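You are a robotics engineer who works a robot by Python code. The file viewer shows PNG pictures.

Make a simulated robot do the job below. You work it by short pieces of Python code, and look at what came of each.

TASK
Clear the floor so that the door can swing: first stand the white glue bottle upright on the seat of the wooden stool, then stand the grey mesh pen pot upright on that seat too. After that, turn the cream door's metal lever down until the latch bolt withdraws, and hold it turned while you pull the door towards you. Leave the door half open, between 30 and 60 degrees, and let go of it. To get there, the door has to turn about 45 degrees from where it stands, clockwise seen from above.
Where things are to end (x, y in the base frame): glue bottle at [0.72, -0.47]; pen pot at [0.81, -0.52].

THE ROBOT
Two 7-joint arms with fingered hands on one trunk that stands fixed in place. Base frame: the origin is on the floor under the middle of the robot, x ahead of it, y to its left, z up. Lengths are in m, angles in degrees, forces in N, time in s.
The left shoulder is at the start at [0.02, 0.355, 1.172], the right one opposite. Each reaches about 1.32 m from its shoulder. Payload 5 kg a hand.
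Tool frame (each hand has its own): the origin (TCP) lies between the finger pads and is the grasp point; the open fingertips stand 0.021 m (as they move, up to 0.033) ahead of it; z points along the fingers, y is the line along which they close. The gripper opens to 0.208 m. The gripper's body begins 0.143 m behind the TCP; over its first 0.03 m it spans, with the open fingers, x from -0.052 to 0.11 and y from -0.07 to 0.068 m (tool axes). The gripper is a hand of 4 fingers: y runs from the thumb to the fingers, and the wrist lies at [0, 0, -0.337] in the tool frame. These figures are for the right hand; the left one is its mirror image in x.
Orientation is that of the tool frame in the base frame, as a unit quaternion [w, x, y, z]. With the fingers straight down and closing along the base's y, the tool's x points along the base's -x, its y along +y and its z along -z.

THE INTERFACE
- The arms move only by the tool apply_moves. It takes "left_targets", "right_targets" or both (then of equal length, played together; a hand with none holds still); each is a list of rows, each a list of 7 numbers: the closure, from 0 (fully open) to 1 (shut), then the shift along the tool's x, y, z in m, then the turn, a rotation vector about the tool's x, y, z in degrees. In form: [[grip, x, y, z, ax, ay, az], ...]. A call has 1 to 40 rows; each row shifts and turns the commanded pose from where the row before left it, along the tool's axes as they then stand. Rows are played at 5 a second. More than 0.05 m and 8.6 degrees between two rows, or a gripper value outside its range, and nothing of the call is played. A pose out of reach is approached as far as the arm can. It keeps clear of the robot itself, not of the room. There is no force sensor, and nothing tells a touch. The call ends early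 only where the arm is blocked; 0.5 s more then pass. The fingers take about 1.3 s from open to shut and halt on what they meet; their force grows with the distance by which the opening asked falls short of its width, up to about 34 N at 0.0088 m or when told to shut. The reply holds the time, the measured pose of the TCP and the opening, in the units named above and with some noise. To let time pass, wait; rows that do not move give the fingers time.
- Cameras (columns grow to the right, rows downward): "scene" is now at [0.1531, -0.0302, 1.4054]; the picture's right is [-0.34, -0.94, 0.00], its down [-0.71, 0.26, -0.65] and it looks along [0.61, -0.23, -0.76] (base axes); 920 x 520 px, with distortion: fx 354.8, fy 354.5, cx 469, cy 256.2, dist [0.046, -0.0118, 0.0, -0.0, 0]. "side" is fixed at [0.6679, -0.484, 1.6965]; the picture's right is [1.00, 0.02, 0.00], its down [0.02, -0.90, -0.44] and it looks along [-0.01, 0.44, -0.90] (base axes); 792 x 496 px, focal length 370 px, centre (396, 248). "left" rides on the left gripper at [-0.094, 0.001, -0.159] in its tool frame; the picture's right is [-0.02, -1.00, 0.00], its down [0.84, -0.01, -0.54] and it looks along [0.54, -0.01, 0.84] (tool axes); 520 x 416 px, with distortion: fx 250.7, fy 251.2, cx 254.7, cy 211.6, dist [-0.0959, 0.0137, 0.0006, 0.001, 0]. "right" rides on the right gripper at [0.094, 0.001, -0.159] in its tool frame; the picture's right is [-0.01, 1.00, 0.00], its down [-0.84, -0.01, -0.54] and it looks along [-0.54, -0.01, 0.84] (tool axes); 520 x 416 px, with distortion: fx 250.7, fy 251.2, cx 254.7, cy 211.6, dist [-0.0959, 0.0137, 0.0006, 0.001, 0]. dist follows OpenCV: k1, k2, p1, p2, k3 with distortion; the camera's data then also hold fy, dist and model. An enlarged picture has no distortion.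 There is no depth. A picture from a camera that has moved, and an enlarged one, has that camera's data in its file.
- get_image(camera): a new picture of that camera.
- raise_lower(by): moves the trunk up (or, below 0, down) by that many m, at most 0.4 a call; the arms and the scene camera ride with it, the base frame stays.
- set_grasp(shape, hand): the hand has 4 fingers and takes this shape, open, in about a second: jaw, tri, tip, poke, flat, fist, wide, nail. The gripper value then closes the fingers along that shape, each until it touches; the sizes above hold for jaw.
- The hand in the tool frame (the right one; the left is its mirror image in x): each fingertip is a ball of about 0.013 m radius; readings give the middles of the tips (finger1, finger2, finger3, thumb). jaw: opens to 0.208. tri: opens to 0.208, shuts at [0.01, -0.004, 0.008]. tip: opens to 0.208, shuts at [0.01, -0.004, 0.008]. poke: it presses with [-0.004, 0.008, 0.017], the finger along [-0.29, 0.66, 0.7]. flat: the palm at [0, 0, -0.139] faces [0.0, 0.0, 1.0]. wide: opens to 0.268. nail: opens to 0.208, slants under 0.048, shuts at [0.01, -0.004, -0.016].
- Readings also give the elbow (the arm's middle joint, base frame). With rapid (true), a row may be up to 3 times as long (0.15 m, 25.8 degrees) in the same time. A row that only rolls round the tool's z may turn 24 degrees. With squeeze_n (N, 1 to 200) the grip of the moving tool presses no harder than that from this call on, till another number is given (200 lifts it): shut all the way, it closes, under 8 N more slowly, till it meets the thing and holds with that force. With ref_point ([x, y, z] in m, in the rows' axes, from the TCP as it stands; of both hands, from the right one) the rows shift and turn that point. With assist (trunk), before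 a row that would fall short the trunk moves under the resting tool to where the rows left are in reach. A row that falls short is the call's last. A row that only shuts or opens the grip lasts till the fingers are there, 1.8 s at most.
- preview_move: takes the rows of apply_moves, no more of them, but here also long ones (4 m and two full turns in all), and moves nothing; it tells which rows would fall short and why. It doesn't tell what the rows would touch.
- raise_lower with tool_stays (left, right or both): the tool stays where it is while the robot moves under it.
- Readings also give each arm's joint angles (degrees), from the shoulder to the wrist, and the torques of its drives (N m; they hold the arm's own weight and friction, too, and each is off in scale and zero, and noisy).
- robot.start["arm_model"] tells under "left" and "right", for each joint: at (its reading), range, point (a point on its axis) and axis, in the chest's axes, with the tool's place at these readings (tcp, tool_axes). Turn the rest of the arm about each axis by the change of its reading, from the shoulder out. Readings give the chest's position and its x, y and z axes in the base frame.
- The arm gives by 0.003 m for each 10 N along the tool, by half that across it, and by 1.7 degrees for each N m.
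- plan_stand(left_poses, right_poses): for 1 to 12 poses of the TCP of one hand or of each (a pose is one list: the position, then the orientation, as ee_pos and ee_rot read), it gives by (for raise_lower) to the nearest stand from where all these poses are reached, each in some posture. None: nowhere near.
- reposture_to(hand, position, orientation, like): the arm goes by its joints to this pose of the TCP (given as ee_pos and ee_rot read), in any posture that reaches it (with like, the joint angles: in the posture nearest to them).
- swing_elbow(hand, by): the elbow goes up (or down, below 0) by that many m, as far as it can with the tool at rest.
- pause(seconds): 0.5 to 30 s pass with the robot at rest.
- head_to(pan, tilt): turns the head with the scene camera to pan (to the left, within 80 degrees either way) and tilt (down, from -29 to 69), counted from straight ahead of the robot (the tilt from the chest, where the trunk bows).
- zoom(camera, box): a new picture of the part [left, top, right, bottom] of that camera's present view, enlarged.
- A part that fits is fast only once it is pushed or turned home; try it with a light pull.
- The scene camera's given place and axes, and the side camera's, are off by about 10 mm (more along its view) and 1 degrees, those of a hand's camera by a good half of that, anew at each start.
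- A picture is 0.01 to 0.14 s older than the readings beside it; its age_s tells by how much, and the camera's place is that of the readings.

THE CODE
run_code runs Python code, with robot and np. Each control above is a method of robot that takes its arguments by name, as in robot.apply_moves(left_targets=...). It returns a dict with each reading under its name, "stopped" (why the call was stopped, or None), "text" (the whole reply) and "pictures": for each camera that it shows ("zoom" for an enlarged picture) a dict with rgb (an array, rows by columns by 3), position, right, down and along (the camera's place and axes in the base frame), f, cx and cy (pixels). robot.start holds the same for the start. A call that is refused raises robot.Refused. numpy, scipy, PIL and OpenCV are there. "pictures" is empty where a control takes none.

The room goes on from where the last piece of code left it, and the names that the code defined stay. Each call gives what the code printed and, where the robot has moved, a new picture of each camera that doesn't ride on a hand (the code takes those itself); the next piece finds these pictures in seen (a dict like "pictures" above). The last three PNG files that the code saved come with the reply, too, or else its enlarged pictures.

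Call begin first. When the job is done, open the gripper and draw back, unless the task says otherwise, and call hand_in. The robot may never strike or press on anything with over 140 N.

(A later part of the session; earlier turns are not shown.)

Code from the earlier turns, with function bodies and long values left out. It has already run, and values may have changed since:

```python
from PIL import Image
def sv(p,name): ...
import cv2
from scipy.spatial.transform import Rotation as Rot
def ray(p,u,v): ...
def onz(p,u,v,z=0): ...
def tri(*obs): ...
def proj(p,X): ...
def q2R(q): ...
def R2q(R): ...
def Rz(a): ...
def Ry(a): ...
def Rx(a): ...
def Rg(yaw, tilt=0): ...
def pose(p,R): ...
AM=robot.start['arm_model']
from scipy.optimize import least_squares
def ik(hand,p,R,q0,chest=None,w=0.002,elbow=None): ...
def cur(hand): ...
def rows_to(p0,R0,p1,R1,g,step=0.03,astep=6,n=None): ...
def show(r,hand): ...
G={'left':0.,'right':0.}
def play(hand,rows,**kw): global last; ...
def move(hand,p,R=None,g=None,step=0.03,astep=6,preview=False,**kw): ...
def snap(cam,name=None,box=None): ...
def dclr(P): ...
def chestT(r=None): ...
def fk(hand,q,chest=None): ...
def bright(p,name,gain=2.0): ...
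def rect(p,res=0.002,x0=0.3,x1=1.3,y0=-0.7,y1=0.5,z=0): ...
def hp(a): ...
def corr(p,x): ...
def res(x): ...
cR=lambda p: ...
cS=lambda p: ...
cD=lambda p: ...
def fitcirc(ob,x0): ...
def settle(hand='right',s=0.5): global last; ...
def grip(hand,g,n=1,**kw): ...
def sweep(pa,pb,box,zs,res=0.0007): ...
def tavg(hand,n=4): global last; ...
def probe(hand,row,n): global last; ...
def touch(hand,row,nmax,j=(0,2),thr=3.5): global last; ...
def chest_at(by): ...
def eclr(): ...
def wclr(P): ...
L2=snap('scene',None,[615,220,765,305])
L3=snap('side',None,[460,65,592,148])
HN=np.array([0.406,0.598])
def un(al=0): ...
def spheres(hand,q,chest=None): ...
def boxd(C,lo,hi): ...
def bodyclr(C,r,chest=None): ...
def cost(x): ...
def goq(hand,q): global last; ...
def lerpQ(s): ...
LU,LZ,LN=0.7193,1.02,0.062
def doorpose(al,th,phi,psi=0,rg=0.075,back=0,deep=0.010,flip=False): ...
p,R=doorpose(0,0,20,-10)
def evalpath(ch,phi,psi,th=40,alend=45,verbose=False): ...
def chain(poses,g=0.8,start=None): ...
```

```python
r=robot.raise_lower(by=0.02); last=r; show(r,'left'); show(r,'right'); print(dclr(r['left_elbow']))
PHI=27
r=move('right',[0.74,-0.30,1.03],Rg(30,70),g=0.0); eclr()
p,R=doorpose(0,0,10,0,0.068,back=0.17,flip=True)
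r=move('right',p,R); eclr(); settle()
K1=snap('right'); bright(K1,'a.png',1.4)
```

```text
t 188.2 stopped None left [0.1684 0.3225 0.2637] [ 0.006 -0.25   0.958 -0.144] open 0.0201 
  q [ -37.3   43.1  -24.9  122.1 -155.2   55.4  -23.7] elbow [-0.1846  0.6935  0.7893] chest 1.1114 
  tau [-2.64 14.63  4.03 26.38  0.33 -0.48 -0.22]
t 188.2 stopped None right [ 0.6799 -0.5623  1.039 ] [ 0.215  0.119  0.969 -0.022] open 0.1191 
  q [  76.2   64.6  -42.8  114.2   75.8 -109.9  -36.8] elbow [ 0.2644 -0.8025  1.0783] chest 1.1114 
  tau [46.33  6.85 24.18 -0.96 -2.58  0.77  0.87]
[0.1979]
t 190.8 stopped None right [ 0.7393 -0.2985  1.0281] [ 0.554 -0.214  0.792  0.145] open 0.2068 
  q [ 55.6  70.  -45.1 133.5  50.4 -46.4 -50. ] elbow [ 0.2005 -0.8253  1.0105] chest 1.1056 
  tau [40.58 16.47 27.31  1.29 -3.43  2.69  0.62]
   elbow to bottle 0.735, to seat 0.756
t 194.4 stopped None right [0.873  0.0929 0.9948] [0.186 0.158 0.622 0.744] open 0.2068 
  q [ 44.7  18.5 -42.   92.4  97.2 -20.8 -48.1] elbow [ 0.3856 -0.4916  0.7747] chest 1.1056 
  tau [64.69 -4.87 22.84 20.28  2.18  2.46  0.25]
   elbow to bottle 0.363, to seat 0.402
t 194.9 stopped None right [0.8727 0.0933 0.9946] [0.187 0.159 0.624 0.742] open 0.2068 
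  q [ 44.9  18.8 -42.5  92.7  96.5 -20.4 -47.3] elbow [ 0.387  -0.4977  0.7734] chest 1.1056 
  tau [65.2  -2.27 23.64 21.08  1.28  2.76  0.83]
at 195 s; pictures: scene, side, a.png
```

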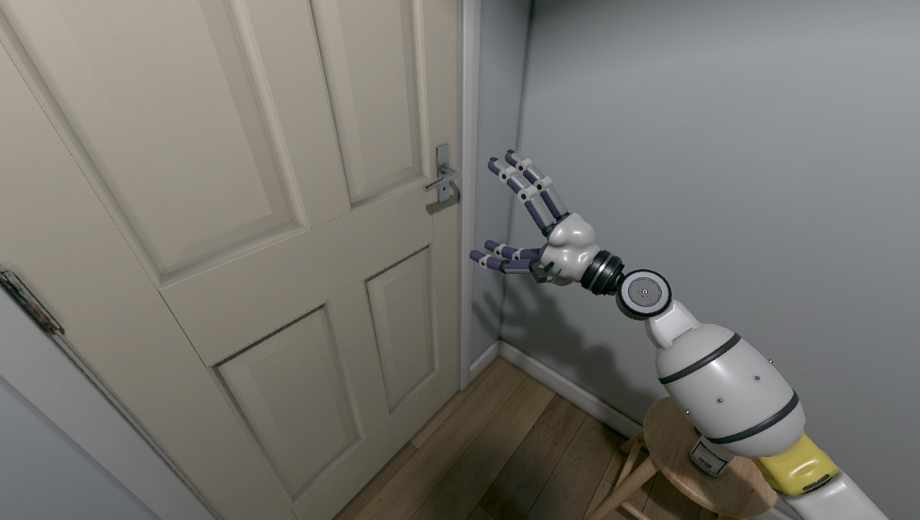

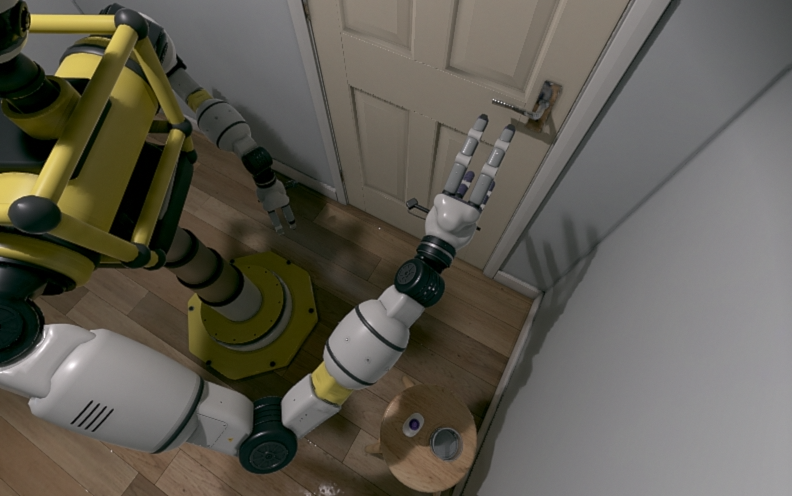

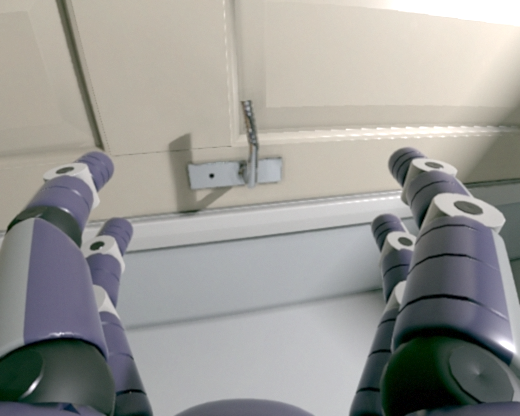

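```python
K2=snap('right',None,[170,80,320,200]); bright(K2,'a.png',1.0)
r=robot.swing_elbow(hand='left',by=-0.06); last=r; show(r,'left'); print(dclr(r['left_elbow']))
for ch in (1.11,1.14,1.17):
  for phi in (20,24,28):
    chest=(np.array([0,0,ch]),np.eye(3));o=[]
    for al,t,bk in [(0,35,0),(0,45,0),(45,30,0),(45,45,0),(45,15,0),(45,0,0),(45,0,0.04)]:
        p,R=doorpose(al,t,phi,0,0.068,back=bk,flip=True);w=p-0.337*R[:,2]
        o.append('%.3f/%.3f'%(np.linalg.norm(w-[0.02,-0.355,ch]),bodyclr(w[None],0.075,chest)[0]))
    print(ch,phi,*o)
```

```text
t 197.4 stopped None left [0.1681 0.3223 0.2636] [ 0.006 -0.251  0.957 -0.145] open 0.0201 
  q [ -45.2    8.9    2.   122.9 -155.7   72.1  -61.8] elbow [-0.3106  0.4354  0.728 ] chest 1.1053 
  tau [-10.88   2.39   0.48  26.17   1.51   0.14   0.  ]
[0.4848]
1.11 20 0.921/0.638 0.936/0.656 0.361/0.031 0.352/0.047 0.367/0.021 0.371/0.012 0.353/-0.024
1.11 24 0.940/0.657 0.955/0.677 0.376/0.043 0.366/0.063 0.384/0.031 0.389/0.020 0.374/-0.015
1.11 28 0.959/0.674 0.976/0.698 0.393/0.057 0.382/0.080 0.402/0.042 0.408/0.030 0.396/-0.004
1.14 20 0.929/0.644 0.943/0.664 0.380/0.031 0.371/0.047 0.386/0.021 0.388/0.012 0.372/-0.024
1.14 24 0.948/0.659 0.963/0.681 0.396/0.043 0.386/0.063 0.403/0.031 0.407/0.020 0.394/-0.015
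1.14 28 0.967/0.674 0.984/0.699 0.413/0.057 0.402/0.080 0.422/0.042 0.427/0.030 0.417/-0.004
1.17 20 0.938/0.644 0.952/0.664 0.400/0.031 0.392/0.047 0.406/0.021 0.407/0.012 0.392/-0.024
1.17 24 0.957/0.659 0.972/0.681 0.417/0.043 0.407/0.063 0.424/0.031 0.426/0.020 0.415/-0.015
1.17 28 0.977/0.674 0.993/0.699 0.435/0.058 0.423/0.080 0.443/0.043 0.447/0.030 0.438/-0.002
at 197 s; pictures: scene, side, a.png
```

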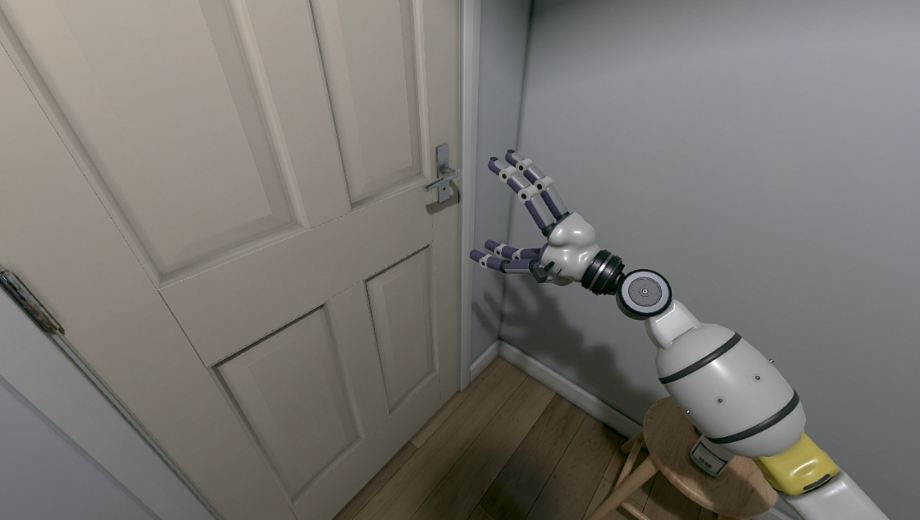

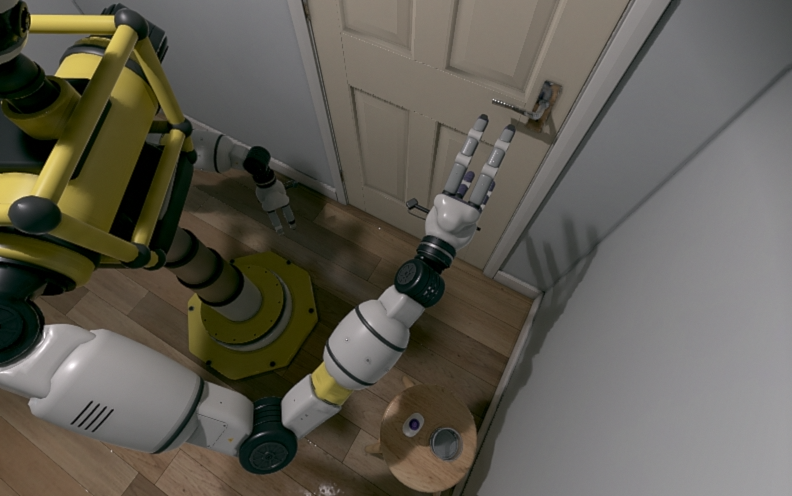

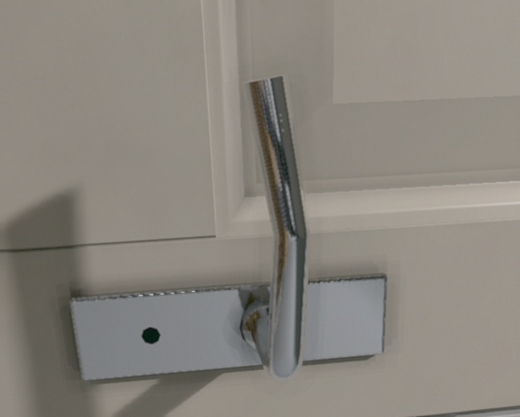

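```python
r=robot.raise_lower(by=0.043); last=r; show(r,'left'); show(r,'right'); print(dclr(r['left_elbow']))
r=robot.swing_elbow(hand='right',by=0.12); last=r; show(r,'right'); eclr()
PHI=25
p,R=doorpose(0,0,-5,0,0.068,back=0.12,flip=True)
r=move('right',p+[0,0,0.05],R,g=0.3); eclr(); settle()
K3=snap('right',None,[120,60,340,236]); bright(K3,'a.png',1.0)
p,R=doorpose(0,0,PHI,0,0.068,back=0.09,flip=True)
r=move('right',p,R,g=0.3); eclr(); settle()
K4=snap('right',None,[150,70,360,238]); bright(K4,'b.png',1.0)
```

```text
t 198.6 stopped None left [0.1674 0.3225 0.3062] [ 0.007 -0.252  0.957 -0.141] open 0.0201 
  q [ -42.9   31.2  -13.5  122.9 -154.5   61.9  -37.5] elbow [-0.2516  0.6124  0.8011] chest 1.1487 
  tau [-6.5  10.51  4.02 25.84  0.74 -0.25 -0.23]
t 198.6 stopped None right [0.8744 0.0936 1.0363] [0.188 0.158 0.624 0.741] open 0.2068 
  q [ 38.7  10.5 -30.3  92.4  86.4 -31.5 -46.9] elbow [ 0.3612 -0.4306  0.7703] chest 1.1487 
  tau [62.48 -6.84 16.68 23.49  1.92  2.79  0.99]
[0.3011]
t 200.7 stopped None right [0.8754 0.0922 1.0373] [0.19  0.16  0.62  0.744] open 0.2068 
  q [ 54.5  26.1 -58.5  92.4 128.2  -8.1 -68.3] elbow [ 0.4161 -0.5513  0.8896] chest 1.149 
  tau [65.37 -0.13 27.31 15.15  0.23  0.98  1.05]
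   elbow to bottle 0.408, to seat 0.487
t 202.0 stopped None right [0.8976 0.1359 1.0794] [0.164 0.183 0.711 0.659] open 0.1494 
  q [ 91.   27.5 -95.9  90.2 138.5   1.4 -47.3] elbow [ 0.4908 -0.5582  1.1518] chest 1.1488 
  tau [70.4  -0.17 33.29 -0.67 -0.75  2.7   0.89]
   elbow to bottle 0.580, to seat 0.715
t 202.6 stopped None right [0.8955 0.1369 1.0802] [0.165 0.181 0.715 0.655] open 0.1452 
  q [ 92.   27.5 -97.   90.4 138.8   1.6 -47.1] elbow [ 0.4886 -0.5581  1.1584] chest 1.1489 
  tau [72.08  0.01 32.08 -1.6  -0.31  2.83  0.86]
t 204.8 stopped None right [0.9133 0.1689 0.9852] [0.207 0.13  0.521 0.818] open 0.1448 
  q [  37.2   -3.3  -27.4   69.6  128.3  -33.8 -102.5] elbow [ 0.3518 -0.3033  0.7677] chest 1.149 
  tau [ 64.82 -14.72  10.82  27.81   2.91  -1.68   0.92]
   elbow to bottle 0.426, to seat 0.448
t 205.3 stopped None right [0.9141 0.1689 0.9854] [0.207 0.131 0.521 0.818] open 0.1448 
  q [  37.2   -3.4  -27.5   69.7  128.2  -33.5 -102.4] elbow [ 0.3524 -0.3104  0.7636] chest 1.1489 
  tau [ 64.59 -16.58  11.88  27.76   2.89  -1.44   0.9 ]
at 205 s; pictures: scene, side, a.png, b.png
```

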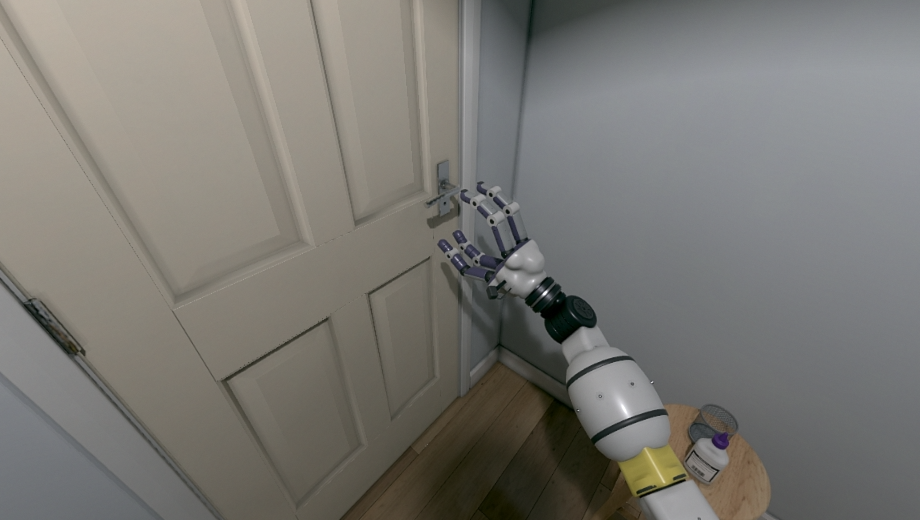

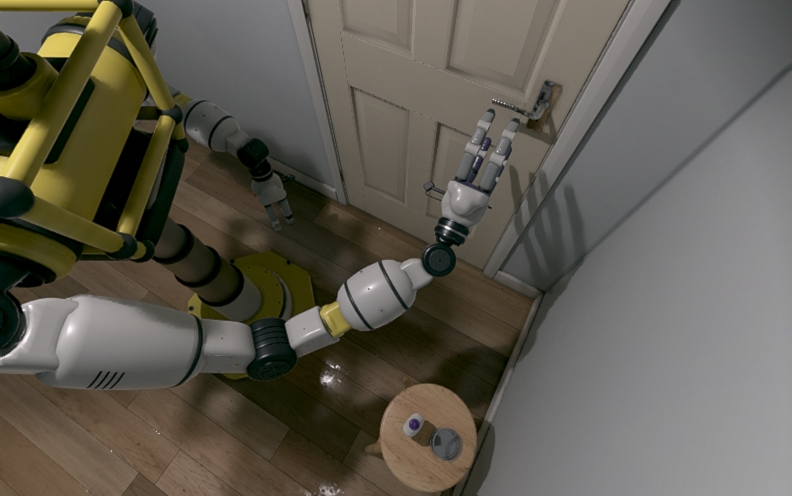

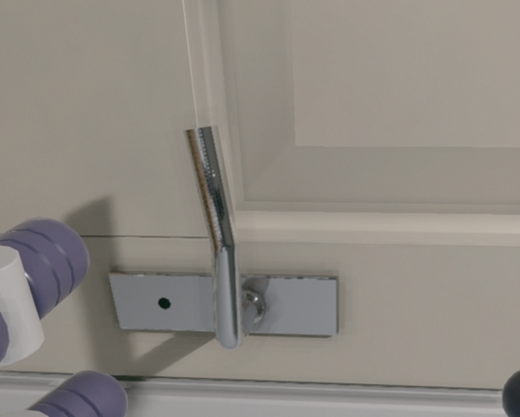

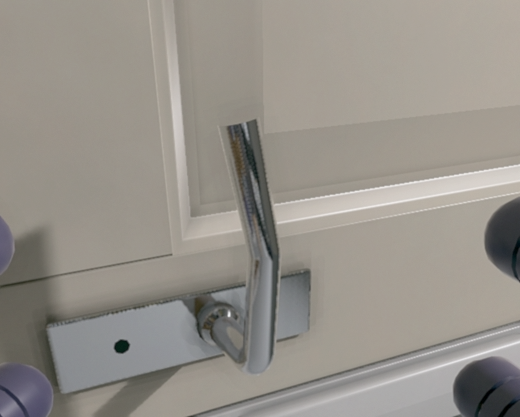

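```python
u0,n0=un(0)
def dloc(X): 
    d=np.array(X)-[HN[0],HN[1],0];return np.array([d@u0,d@n0,d[2]])
def T(nm,*ob):
    x,e=tri(*ob);print(nm,dloc(x),e);return x
T('tip',(cR(K2),266,80),(cR(K3),200,128),(cR(K4),239,123))
T('tip all',(cR(K2),266,80),(cR(K3),200,128),(cR(K4),239,123),(cS(L2),319,343),(cD(L3),198,214))
T('kink',(cR(K2),290,234),(cR(K3),222,246),(cR(K4),263,256))
T('kink all',(cR(K2),290,234),(cR(K3),222,246),(cR(K4),263,256),(cS(L2),478,312),(cD(L3),326,256))
T('bend',(cR(K2),286,360),(cR(K3),229,336),(cR(K4),256,360))
T('keyhole',(cR(K2),151,335),(cR(K3),164,303),(cR(K4),122,346))
T('keyhole all',(cR(K2),151,335),(cR(K3),164,303),(cR(K4),122,346),(cS(L2),444,372),(cD(L3),459,331))
T('plate bl',(cR(K2),72,298),(cR(K3),111,273),(cR(K4),48,326))
T('plate br',(cR(K2),82,379),(cR(K3),121,329),(cR(K4),61,393))
T('plate tl',(cR(K2),386,277),(cR(K3),337,279),(cR(K4),310,272))
T('plate tr',(cR(K2),383,352),(cR(K3),336,335),(cR(K4),308,333))
T('rose',(cR(K3),250,305),(cR(K4),217,322),(cS(L2),487,244),(cD(L3),505,233))
T('panel corner',(cR(K2),215,236),(cR(K4),172,254),(cD(L3),394,227),(cS(L2),362,301))
print('bar dia',(285-248)/K2['f']*((np.array([0.9065,0.2552,1.02])-K2['position'])@K2['along']))
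```

```text
tip [0.6017 0.0584 1.0185] [0.0007, 0.0007, 0.0003]
tip all [0.6018 0.0582 1.0183] [0.0009, 0.0007, 0.0001, 0.0008, 0.0011]
kink [0.6562 0.0658 1.0249] [0.0006, 0.0003, 0.0004]
kink all [0.6577 0.0642 1.0255] [0.001, 0.0017, 0.0006, 0.0016, 0.0016]
bend [0.7111 0.0626 1.0225] [0.0011, 0.0007, 0.0009]
keyhole [0.716  0.0129 0.9676] [0.0007, 0.0003, 0.0004]
keyhole all [0.7174 0.0111 0.9672] [0.001, 0.0009, 0.0006, 0.0006, 0.0015]
plate bl [0.697  0.0091 0.9343] [0.0006, 0.0001, 0.0005]
plate br [0.7375 0.0097 0.9329] [0.0006, 0.0005, 0.0005]
plate tl [0.6972 0.0115 1.0806] [0.0005, 0.0006, 0.0004]
plate tr [0.7364 0.0129 1.0802] [0.001, 0.0006, 0.0012]
rose [0.7177 0.0109 1.0221] [0.002, 0.0014, 0.0015, 0.0017]
panel corner [0.6742 0.0056 1.0008] [0.0008, 0.0008, 0.0014, 0.0011]
bar dia 0.01295216143438697
at 205 s; pictures: none, as the robot has not moved
```

```python
LU,LZ,LN=0.717,1.0223,0.0622
RGR=0.068;DEEP=0.007
def dp(al,th,back=0,phi=None,psi=0): return doorpose(al,th,PHI if phi is None else phi,psi,RGR,back=back,deep=DEEP,flip=True)
r=robot.swing_elbow(hand='right',by=0.17); last=r; show(r,'right'); eclr()
r=grip('right',0.78,squeeze_n=200); settle()
r=move('right',*dp(0,0,back=0.04),step=0.015); settle()
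def err(al,th,back=0):
    p,R=cur('right');pt,Rt=dp(al,th,back);u,n=un(al);d=p-pt
    print('   err u,n,z mm',np.round(1000*np.array([d@u,d@n,d[2]]),1),'rot(tool)',np.round(np.degrees(Rot.from_matrix(Rt.T@R).as_rotvec()),1))
err(0,0,0.04); print(last['right_fingertips'])
K5=snap('right',None,[150,90,360,258]); bright(K5,'a.png',1.0)
bright(snap('scene',None,[390,150,540,235]),'b.png',1.3); bright(snap('side',None,[450,65,590,175]),'c.png',1.3)
```

```text
t 206.7 stopped None right [0.9144 0.1684 0.9858] [0.207 0.132 0.52  0.818] open 0.1448 
  q [  43.9    5.8  -45.1   69.7  163.2  -26.4 -123.1] elbow [ 0.3935 -0.3838  0.7988] chest 1.1489 
  tau [ 68.06 -10.84  18.07  24.53   1.75  -2.87   0.93]
   elbow to bottle 0.377, to seat 0.427
t 209.0 stopped None right [0.9143 0.1685 0.9857] [0.207 0.132 0.521 0.818] open 0.0457 
  q [  44.     5.9  -45.2   69.7  163.   -26.5 -122.9] elbow [ 0.3905 -0.3833  0.7972] chest 1.1489 
  tau [ 67.06 -10.54  19.19  24.79   1.89  -2.98   0.81]
t 209.6 stopped None right [0.9143 0.1685 0.9857] [0.207 0.132 0.521 0.818] open 0.0462 
  q [  44.     5.9  -45.2   69.7  163.   -26.4 -122.9] elbow [ 0.3905 -0.3833  0.7972] chest 1.1489 
  tau [ 68.04 -10.31  18.57  24.95   1.96  -2.95   0.91]
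t 210.8 stopped None right [0.9322 0.2085 1.0075] [0.206 0.131 0.52  0.818] open 0.0462 
  q [  46.     0.2  -41.9   64.5  155.2  -27.2 -118.6] elbow [ 0.404  -0.3343  0.8122] chest 1.1487 
  tau [ 69.81 -14.26  17.18  25.26   1.97  -2.57   0.94]
t 211.3 stopped None right [0.932  0.209  1.0072] [0.207 0.132 0.521 0.818] open 0.0462 
  q [  45.9    0.2  -41.9   64.6  155.3  -27.  -118.6] elbow [ 0.406  -0.3328  0.8123] chest 1.1487 
  tau [ 69.25 -13.95  16.58  26.06   2.1   -2.69   0.86]
   err u,n,z mm [-1.1 -1.2 -1.2] rot(tool) [-0.   0.1  0.1]
[[0.0294, 0.0353, 0.0077], [-0.0286, 0.036, 0.008], [-0.0296, -0.0363, 0.0084], [0.03, -0.0357, 0.008]]
at 211 s; pictures: scene, side, a.png, b.png, c.png
```

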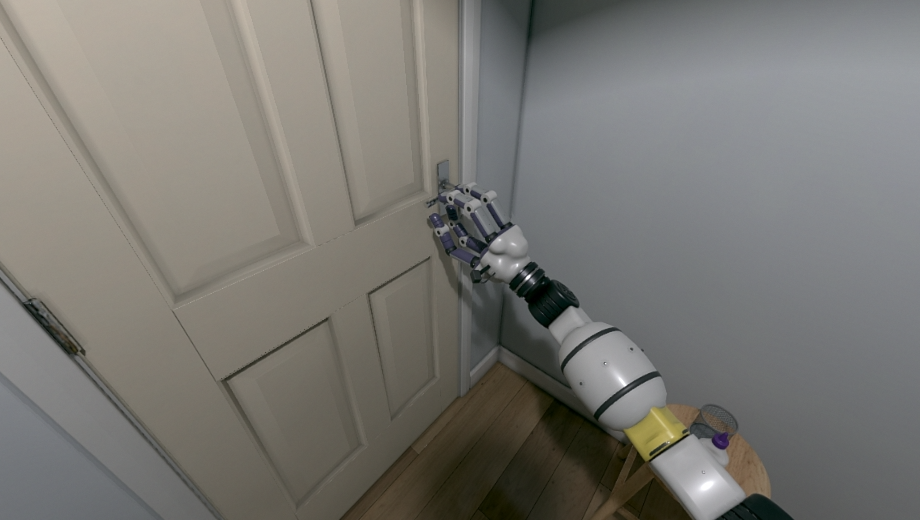

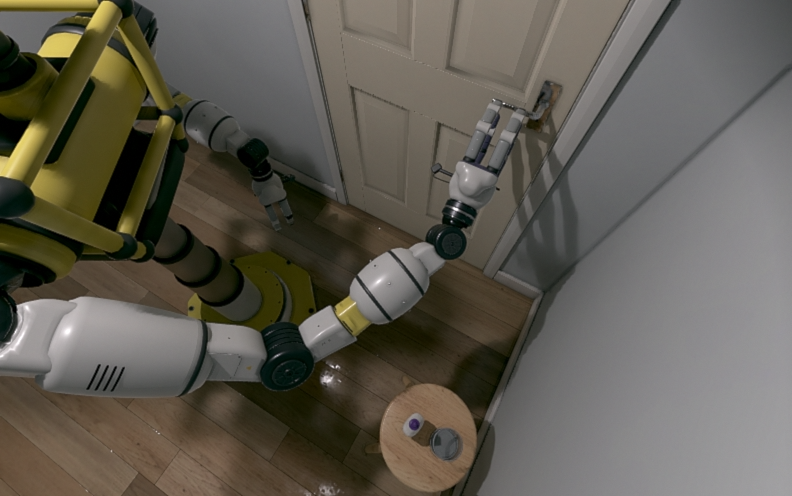

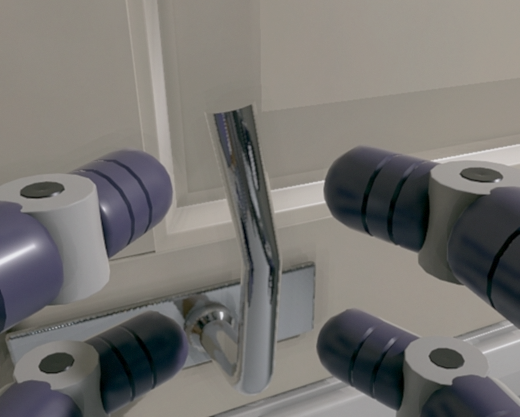

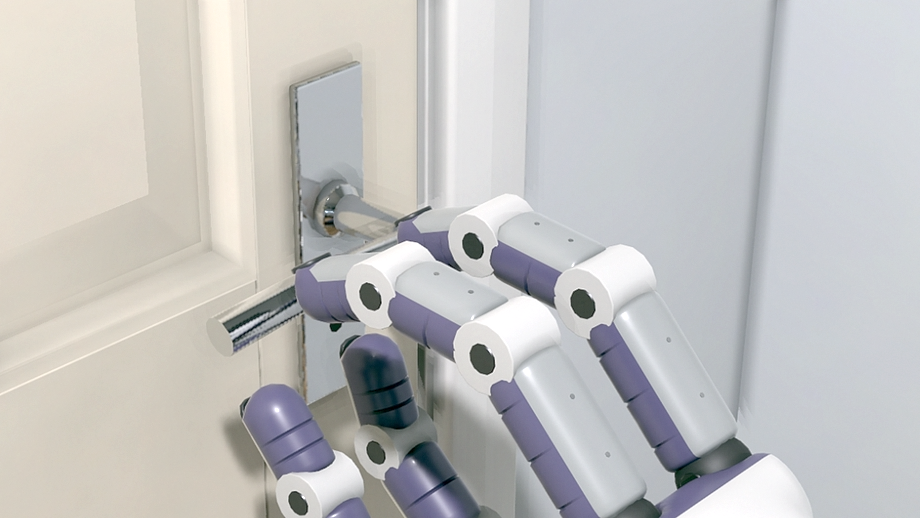

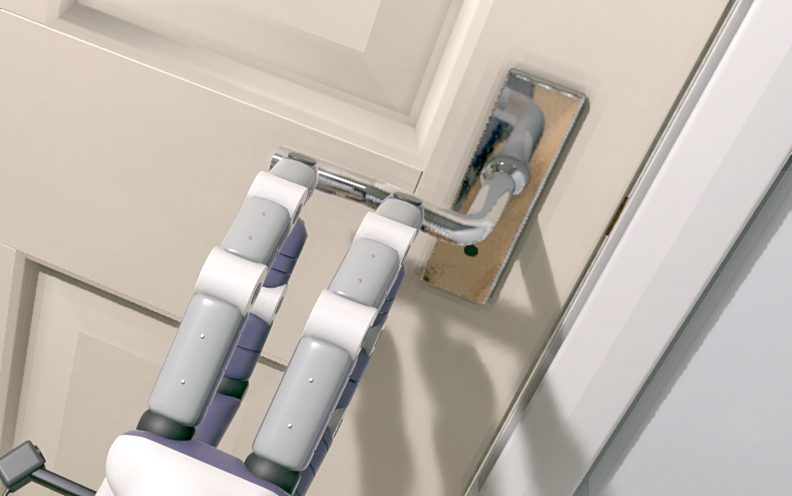

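```python
def swivel_ik(p,R,q0,ez):
    lo,hi=np.array(AM['right']['range']).T
    def f(q):
        t,Rt,P=fk('right',q)
        return np.concatenate([(t-p)*10,Rot.from_matrix(Rt@R.T).as_rotvec()*3,[0.1*np.radians(q[2]-ez)],0.001*np.radians(q-q0)])
    s=least_squares(f,q0);return s.x,fk('right',s.x)[2]
for q3 in (-50,-65,-80):
    q=np.array([55,5,q3,60,0,30,45.]);print('q3',q3)
    for al,th in [(0,0),(0,20),(0,40),(8,40),(15,40),(22,40),(30,40),(35,40),(40,40),(45,40),(45,20),(45,0)]:
        q,P=swivel_ik(*dp(al,th),q,q3);print('  ',al,th,np.round(q),np.round(P[3],2))
```

```text
q3 -50
   0 0 [ 52.  -0. -50.  59.  -7.  26.  50.] [ 0.44 -0.33  0.85]
   0 20 [ 56.  -2. -50.  48. -16.  40.  40.] [ 0.45 -0.31  0.88]
   0 40 [ 62.  -4. -50.  34. -22.  53.  27.] [ 0.48 -0.29  0.93]
   8 40 [ 49.  11. -50.  69. -24.  32.  31.] [ 0.42 -0.42  0.84]
   15 40 [ 42.  20. -50.  88. -21.  18.  27.] [ 0.36 -0.5   0.8 ]
   22 40 [ 35.  27. -50. 104.   8.   6.  -5.] [ 0.31 -0.57  0.78]
   30 40 [ 27.  34. -50. 119. -62. -11.  60.] [ 0.24 -0.62  0.77]
   35 40 [ 21.  36. -50. 128. -56. -19.  48.] [ 0.19 -0.64  0.76]
   40 40 [ 13.  37. -50. 135. -57. -26.  41.] [ 0.14 -0.64  0.74]
   45 40 [  5.  36. -50. 141. -61. -31.  35.] [ 0.08 -0.63  0.72]
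   45 20 [  0.  26. -50. 140. -72. -33.  52.] [ 0.04 -0.55  0.68]
   45 0 [ -4.  15. -50. 139. -78. -35.  66.] [ 0.01 -0.46  0.65]
q3 -65
   0 0 [ 59.   4. -65.  59.  24.  27.  31.] [ 0.47 -0.36  0.9 ]
   0 20 [ 61.   2. -65.  48.   7.  39.  29.] [ 0.48 -0.34  0.92]
   0 40 [ 66.  -2. -65.  34.  -4.  52.  21.] [ 0.49 -0.3   0.95]
   8 40 [ 57.  15. -65.  69.   4.  30.  13.] [ 0.45 -0.46  0.89]
   15 40 [ 51.  25. -65.  88.  24.  18. -10.] [ 0.4  -0.54  0.86]
   22 40 [ 46.  33. -65. 104.  71.  14. -60.] [ 0.35 -0.61  0.85]
   30 40 [  39.   40.  -65.  119.  108.   23. -104.] [ 0.29 -0.66  0.84]
   35 40 [  33.   43.  -65.  128.  115.   30. -117.] [ 0.25 -0.68  0.82]
   40 40 [  27.   44.  -65.  135.  117.   37. -127.] [ 0.21 -0.68  0.81]
   45 40 [  19.   43.  -65.  141.  114.   43. -135.] [ 0.16 -0.68  0.78]
   45 20 [  15.   34.  -65.  140.  107.   49. -120.] [ 0.15 -0.61  0.73]
   45 0 [  13.   26.  -65.  139.  103.   55. -108.] [ 0.14 -0.55  0.69]
q3 -80
   0 0 [ 66.   6. -80.  59.  50.  33.  18.] [ 0.49 -0.38  0.95]
   0 20 [ 67.   4. -80.  48.  29.  41.  20.] [ 0.49 -0.35  0.96]
   0 40 [ 70.  -1. -80.  34.  15.  52.  15.] [ 0.5  -0.31  0.98]
   8 40 [ 65.  18. -80.  69.  30.  33.  -3.] [ 0.47 -0.48  0.94]
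   15 40 [ 61.  28. -80.  88.  54.  24. -32.] [ 0.43 -0.56  0.93]
   22 40 [ 57.  36. -80. 104.  85.  24. -67.] [ 0.39 -0.63  0.92]
   30 40 [ 51.  43. -80. 119. 107.  33. -97.] [ 0.33 -0.68  0.9 ]
   35 40 [  46.   46.  -80.  128.  113.   40. -109.] [ 0.3  -0.7   0.89]
   40 40 [  41.   47.  -80.  135.  115.   47. -120.] [ 0.27 -0.7   0.87]
   45 40 [  33.   46.  -80.  141.  113.   54. -129.] [ 0.23 -0.7   0.83]
   45 20 [  30.   38.  -80.  140.  108.   62. -115.] [ 0.24 -0.64  0.79]
   45 0 [  29.   30.  -80.  139.  106.   71. -103.] [ 0.25 -0.58  0.75]
at 211 s; pictures: none, as the robot has not moved
```

```python
r=move('right',*dp(0,0,back=0.08),step=0.02)
p,R=dp(0,0,back=0.08);p=p+n0*0.16+[0,0,0.03]
r=move('right',p,R); eclr()
q,P=swivel_ik(p,R,np.array([55,5,-65,60,20,30,30.]),-70);print(q,P[3])
qa=np.array(last['right_joint angles'])
for f in np.linspace(0,1,6):
    qq=qa+f*(q-qa);C,rr=spheres('right',qq);print(np.round(fk('right',qq)[0],2),np.round((dclr(C)-rr).min(),3),np.round((wclr(C)-rr).min(),3))
r=goq('right',q); eclr()
```

```text
t 212.3 stopped None right [0.915  0.1743 0.9904] [0.206 0.132 0.522 0.817] open 0.0462 
  q [  40.6    0.8  -35.7   69.5  142.2  -29.  -109.6] elbow [ 0.378  -0.3399  0.7791] chest 1.1486 
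  tau [ 66.67 -13.12  15.23  27.02   2.49  -1.92   0.91]
t 214.7 stopped None right [0.8391 0.0401 1.0234] [0.211 0.132 0.521 0.817] open 0.0462 
  q [ 32.6  15.8 -33.6  92.  137.3 -24.4 -96. ] elbow [ 0.3128 -0.4766  0.7437] chest 1.1492 
  tau [57.78 -2.01 17.55 25.15  2.15 -0.83  0.93]
   elbow to bottle 0.420, to seat 0.427
[ 54.3731  32.1648 -69.9938  91.9888  45.4461  25.8088  16.448 ] [ 0.393  -0.5975  0.8963]
[0.84 0.04 1.02] 0.235 0.312
[0.88 0.06 0.98] 0.203 0.295
[0.91 0.05 0.96] 0.197 0.271
[0.91 0.03 0.98] 0.205 0.259
[0.89 0.03 1.01] 0.22 0.272
[0.84 0.03 1.02] 0.238 0.311
t 219.4 stopped None right [0.8393 0.0346 1.0214] [0.208 0.131 0.522 0.817] open 0.0462 
  q [ 57.2  33.  -74.   92.   51.   27.7  12.8] elbow [ 0.4013 -0.6028  0.9125] chest 1.1478 
  tau [64.31  2.32 29.25 13.8   0.24  3.92  0.87]
   dq [ 2.8  0.8 -4.   0.   5.6  1.9 -3.6] elbow-door [1.0575]
   elbow to bottle 0.446, to seat 0.518
at 219 s; pictures: scene, side
```

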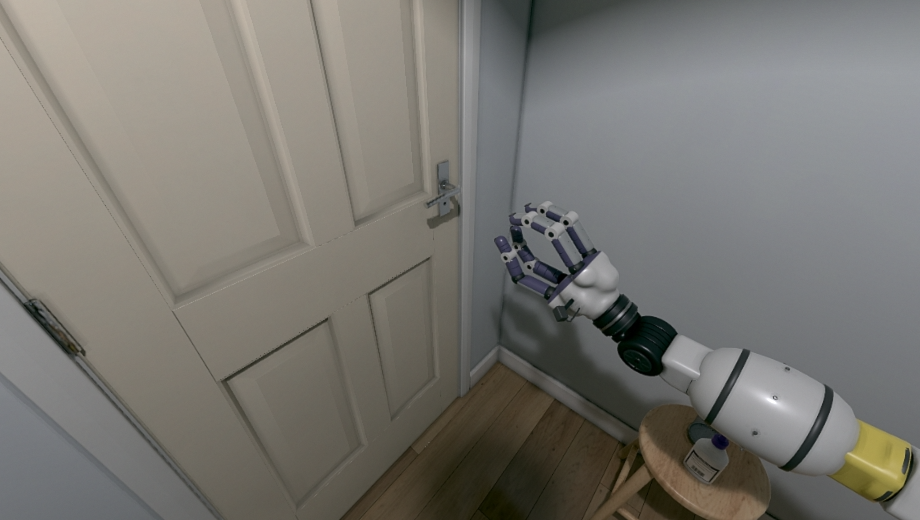

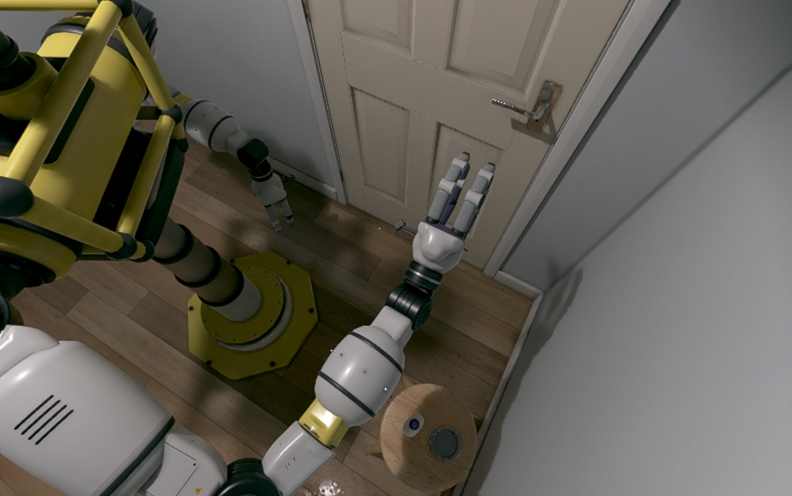

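```python
r=move('right',*dp(0,0,back=0.07),step=0.025); settle()
r=move('right',*dp(0,0,back=0.03),step=0.015); settle(); err(0,0,0.03)
ps=[dp(0,0)]+[dp(0,t) for t in (15,30,40,48,40)]+[dp(a,40) for a in range(3,46,3)]+[dp(45,t) for t in (30,20,10,0)]+[dp(45,0,back=0.035,psi=-10,phi=28),dp(45,0,back=0.06,psi=-25,phi=33)]
r=robot.preview_move(right_targets=chain(ps)); print(r['text'])
r=move('right',*dp(0,0),step=0.008); settle(); err(0,0)
K6=snap('right',None,[150,90,360,258]); bright(K6,'a.png',1.0)
bright(snap('scene',None,[390,150,540,235]),'b.png',1.3); K7=snap('side',None,[470,65,602,148]); bright(K7,'c.png',1.3)
```

```text
t 221.5 stopped None right [0.9187 0.1848 0.9979] [0.209 0.132 0.521 0.817] open 0.0462 
  q [ 61.5  13.4 -77.2  68.4  47.7  31.4  15.9] elbow [ 0.4649 -0.4387  0.9159] chest 1.1496 
  tau [73.92 -6.8  27.8  13.48  0.65  3.88  0.97]
t 222.0 stopped None right [0.9184 0.1848 0.9978] [0.208 0.133 0.521 0.817] open 0.0462 
  q [ 61.4  13.4 -77.1  68.6  47.8  31.2  15.7] elbow [ 0.4689 -0.4373  0.9132] chest 1.1496 
  tau [72.16 -4.98 27.05 13.81  0.52  3.83  0.92]
t 223.0 stopped None right [0.9369 0.2131 1.0127] [0.207 0.132 0.52  0.818] open 0.0462 
  q [ 63.5   9.4 -77.6  63.2  47.   31.7  17.8] elbow [ 0.4802 -0.4021  0.9314] chest 1.1496 
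  tau [74.61 -7.88 26.3  12.36  0.63  3.82  0.95]
t 223.5 stopped None right [0.9366 0.2133 1.0127] [0.209 0.132 0.519 0.818] open 0.0462 
  q [ 63.4   9.4 -77.4  63.4  47.1  31.5  17.6] elbow [ 0.48   -0.4027  0.9268] chest 1.1496 
  tau [73.39 -6.72 26.44 13.21  0.55  3.7   0.85]
   err u,n,z mm [0.9 1.9 0.1] rot(tool) [-0.2 -0.1 -0.1]
every row is in reach
right fingertips at the last pose, as now bent (base frame): [[0.469, -0.053, 1.024], [0.504, -0.098, 1.037], [0.541, -0.086, 0.978], [0.505, -0.041, 0.964]]
t 224.7 stopped None right [0.9503 0.2409 1.0234] [0.206 0.134 0.52  0.818] open 0.0462 
  q [ 65.8   6.1 -79.1  58.9  48.6  32.2  18.7] elbow [ 0.4886 -0.3735  0.9457] chest 1.1487 
  tau [76.64 -8.55 25.12 12.75  0.71  3.76  0.94]
t 225.2 stopped None right [0.9502 0.241  1.0235] [0.207 0.134 0.52  0.818] open 0.0462 
  q [ 65.8   6.2 -79.   59.   48.6  32.1  18.6] elbow [ 0.4887 -0.3742  0.9445] chest 1.1487 
  tau [75.69 -8.89 26.01 12.45  0.76  3.67  0.87]
   err u,n,z mm [-0.4 -1.8 -1.8] rot(tool) [-0.1 -0.1  0.2]
at 225 s; pictures: scene, side, a.png, b.png, c.png
```

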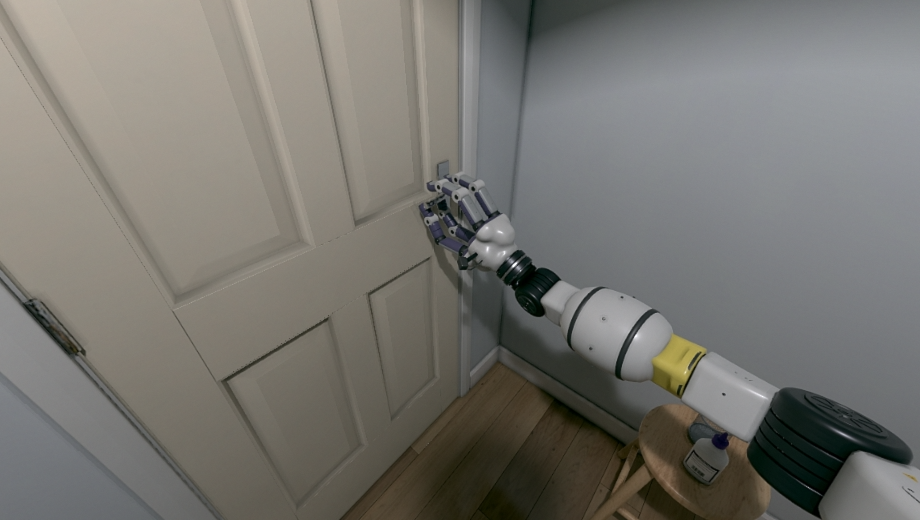

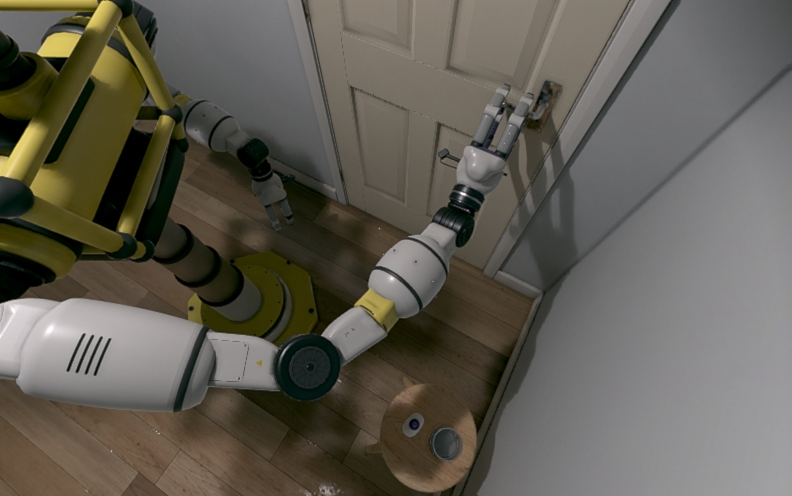

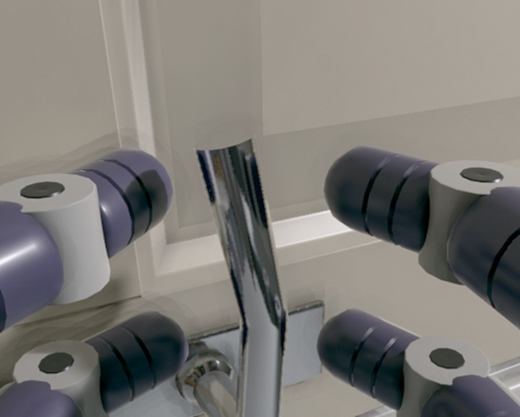

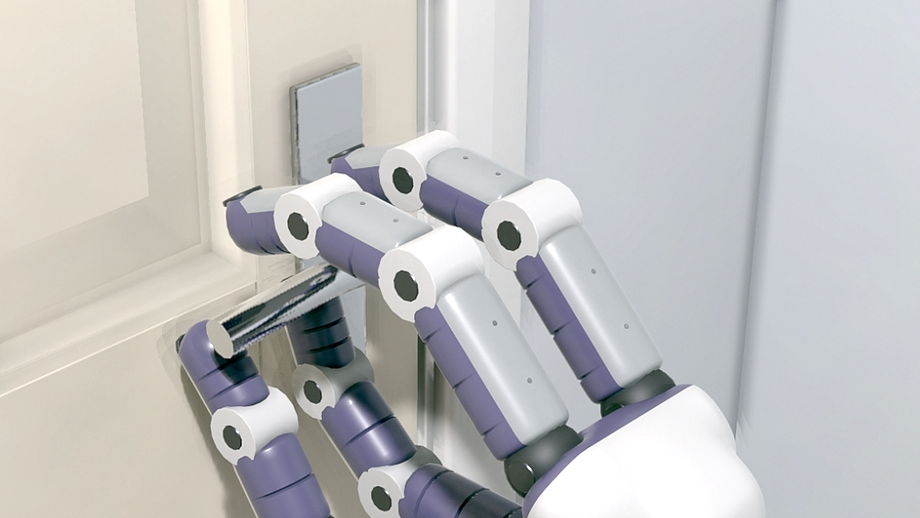

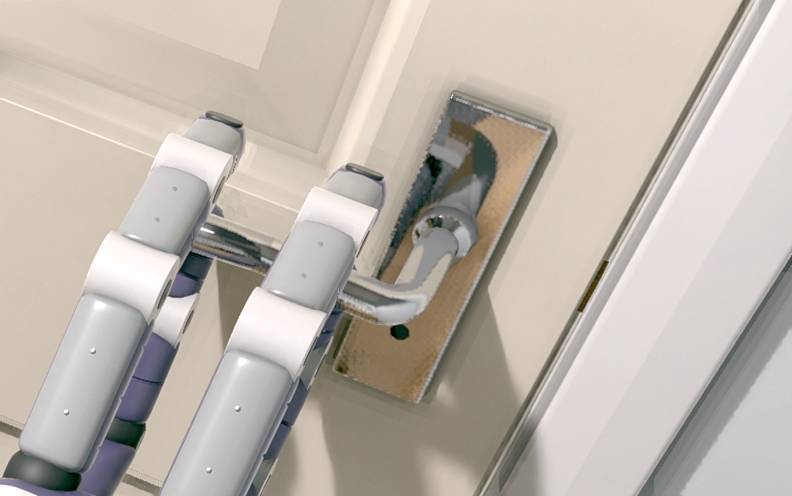

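```python
def dp(al,th,back=0,phi=None,psi=0):
    p,R=doorpose(al,th,PHI if phi is None else phi,psi,RGR,back=back,deep=DEEP,flip=True)
    return p-0.0008*R[:,1],R@Rz(-5)
r=move('right',*dp(0,0),step=0.008,astep=3); settle(); err(0,0)
tau_free=tavg('right',6); print(tau_free)
CMD=cur('right'); Kl0=snap('side',None,[520,85,620,148])
r=play('right',[[g,0,0,0,0,0,0] for g in (0.82,0.86,0.9,0.94,1.0)],squeeze_n=200); settle(s=0.8); err(0,0); print(last['right_fingertips'])
tau_g=tavg('right',6); print(tau_g-tau_free)
K6=snap('right',None,[150,90,360,258]); bright(K6,'a.png',1.0)
bright(snap('scene',None,[390,150,540,235]),'b.png',1.3); K7=snap('side',None,[470,65,602,148]); bright(K7,'c.png',1.3)
```

```text
t 226.0 stopped None right [0.949  0.2386 1.0253] [0.24  0.109 0.526 0.809] open 0.0462 
  q [ 65.5   6.3 -78.3  59.2  47.   31.9  14.5] elbow [ 0.4859 -0.3752  0.9438] chest 1.1487 
  tau [75.85 -7.48 25.74 12.83  0.66  3.59  0.93]
t 226.5 stopped None right [0.9489 0.2384 1.0253] [0.241 0.109 0.527 0.808] open 0.0462 
  q [ 65.5   6.3 -78.3  59.2  47.   31.9  14.4] elbow [ 0.4859 -0.3752  0.9438] chest 1.1487 
  tau [75.65 -8.14 24.88 12.59  0.87  3.7   0.87]
   err u,n,z mm [-0.3  1.5  0.8] rot(tool) [0.1 0.2 0.2]
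[75.6017 -7.645  25.71   12.735   0.7083  3.6483  0.8567]
t 232.4 stopped None right [0.9511 0.2429 1.0268] [0.247 0.111 0.525 0.807] open 0.0049 
  q [ 65.2   5.7 -77.6  58.9  47.3  31.4  13.4] elbow [ 0.4867 -0.3692  0.9373] chest 1.1487 
  tau [74.13 -0.84 25.76 11.19  1.32  4.44  1.04]
t 233.2 stopped None right [0.9528 0.245  1.0266] [0.245 0.11  0.526 0.807] open 0.0008 
  q [ 65.5   5.6 -77.9  58.5  47.1  31.6  13.9] elbow [ 0.4891 -0.3679  0.9417] chest 1.1488 
  tau [73.71 -0.63 24.49 12.73  0.67  5.69  1.45]
   err u,n,z mm [-0.  -6.2  2.1] rot(tool) [ 0.  -0.2 -0.2]
[[0.0294, 0.0036, 0.0055], [-0.0289, 0.0081, 0.0058], [-0.0289, -0.01, 0.0061], [0.0287, -0.0077, 0.005]]
[-3.2283  5.9467 -0.2833 -0.3533 -0.075   1.4383  0.2433]
at 236 s; pictures: scene, side, a.png, b.png, c.png
```

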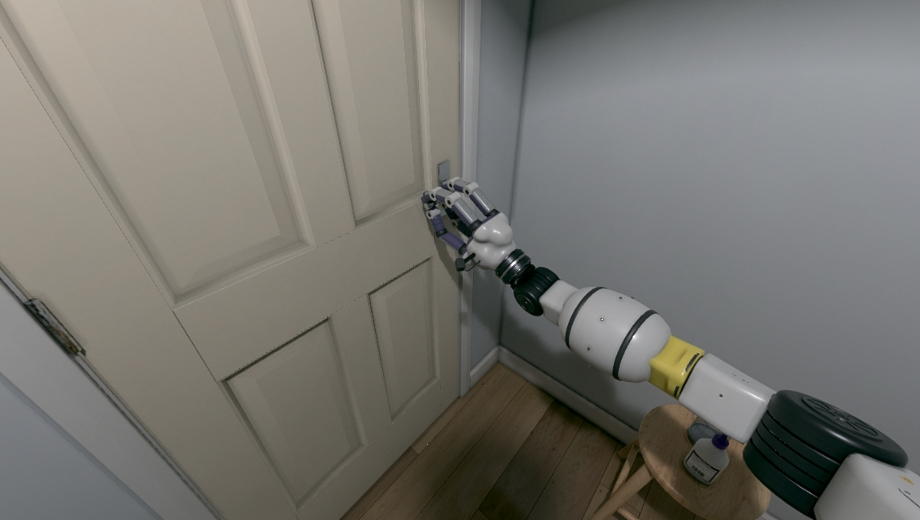

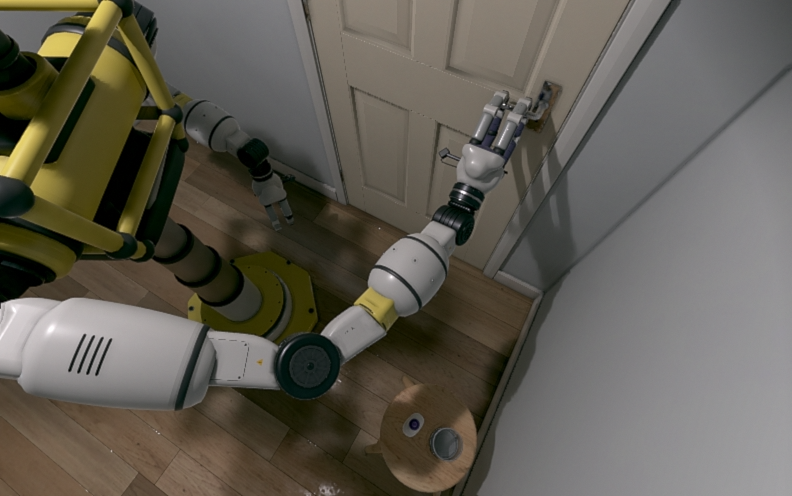

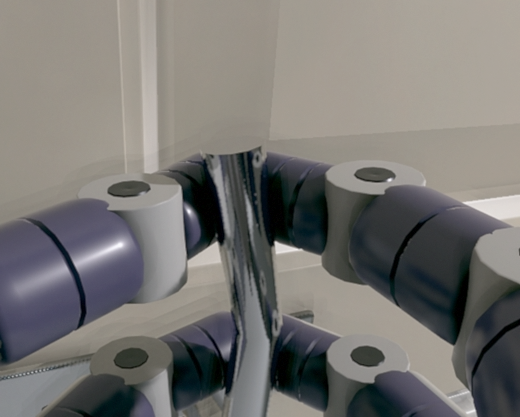

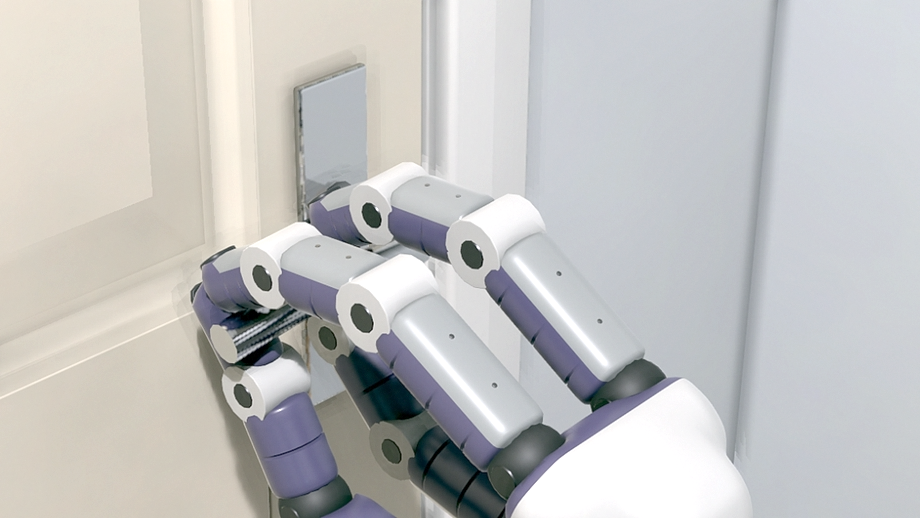

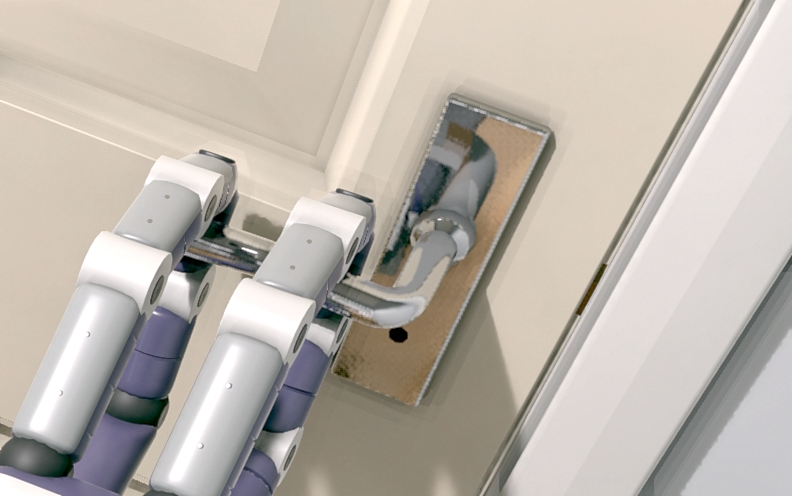

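```python
OFF=np.array([0,-0.0080,0.0022])
def dp(al,th,back=0,phi=None,psi=0):
    p,R=doorpose(al,th,PHI if phi is None else phi,psi,RGR,back=back,deep=DEEP,flip=True)
    u,n=un(al);Tm=Rot.from_rotvec(n*np.radians(th)).as_matrix()
    return p-0.0008*R[:,1]+Tm@(OFF[0]*u+OFF[1]*n+OFF[2]*np.array([0,0,1.])),R@Rz(-5)
def cmove(poses,g=1.0):
    global CMD,last
    rows=chain(poses,g,start=CMD)
    r=robot.apply_moves(right_targets=rows); last=r; G['right']=g
    if r['stopped']: print('STOPPED',r['stopped']); CMD=cur('right')
    else: CMD=poses[-1]
    return r
def status(al,th,n=2):
    t=tavg('right',n);p,R=cur('right');pt,Rt=CMD;u,nn=un(al);d=p-pt
    print('al',al,'th',th,'err u,n,z',np.round(1000*np.array([d@u,d@nn,d[2]]),1),'rot',np.round(np.degrees(Rot.from_matrix(Rt.T@R).as_rotvec()),1),'tau',np.round(t,2),'tips y',np.array(last['right_fingertips'])[:,1],'q',np.round(last['right_joint angles']))
def latch():
    p=snap('side',None,[510,85,600,145]);a=p['rgb'].astype(float)/255
    return cv2.resize((np.clip(a**0.8*1.4,0,1)*255).astype('u1'),None,fx=0.75,fy=0.75,interpolation=cv2.INTER_AREA)
def sheet(ims,name,cols=3):
    ims=list(ims)
    while len(ims)%cols: ims.append(np.zeros_like(ims[0]))
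    Image.fromarray(np.vstack([np.hstack(ims[i:i+cols]) for i in range(0,len(ims),cols)])).save(name)
cmove([dp(0,0)]); status(0,0,3); ims=[latch()]
th=0
for k in range(4):
    r=cmove([dp(0,th+2.5),dp(0,th+5)]); th+=5; status(0,th); ims.append(latch())
    if r['stopped']: break
sheet(ims,'a.png'); bright(snap('right',None,[150,90,360,258]),'b.png',1.0)
```

```text
al 0 th 0 err u,n,z [1.  0.2 0.4] rot [-0.1 -0.5  0.1] tau [75.07 -8.29 25.05 12.99  0.68  3.47  0.93] tips y [ 0.0042  0.0081 -0.01   -0.0107] q [ 66.   5. -78.  58.  47.  32.  14.]
al 0 th 5 err u,n,z [ 0.8 -1.3  0.1] rot [-0.2 -0.3 -0.3] tau [74.09 -6.06 24.62 10.6   1.1   3.04  0.79] tips y [ 0.0042  0.0081 -0.01   -0.0107] q [ 67.   5. -80.  55.  44.  35.  14.]
al 0 th 10 err u,n,z [-0.5 -0.   0.3] rot [ 0.2  0.1 -0. ] tau [76.06 -7.13 24.38  9.88  1.31  3.18  0.89] tips y [ 0.0042  0.0081 -0.01   -0.0107] q [ 68.   4. -82.  52.  41.  37.  14.]
al 0 th 15 err u,n,z [-0.2 -0.3 -0.5] rot [ 0.  -0.1 -0.2] tau [75.54 -4.97 22.66  8.15  1.61  2.7   0.82] tips y [ 0.0058  0.0081 -0.01   -0.0107] q [ 69.   4. -83.  50.  39.  40.  13.]
al 0 th 20 err u,n,z [ 0.3 -0.9 -0.1] rot [ 0.2 -0.3 -0.2] tau [77.14 -5.35 23.46  7.36  2.33  2.69  0.86] tips y [ 0.0041  0.0081 -0.01   -0.0107] q [ 70.   3. -85.  47.  36.  43.  12.]
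at 246 s; pictures: scene, side, a.png, b.png
```

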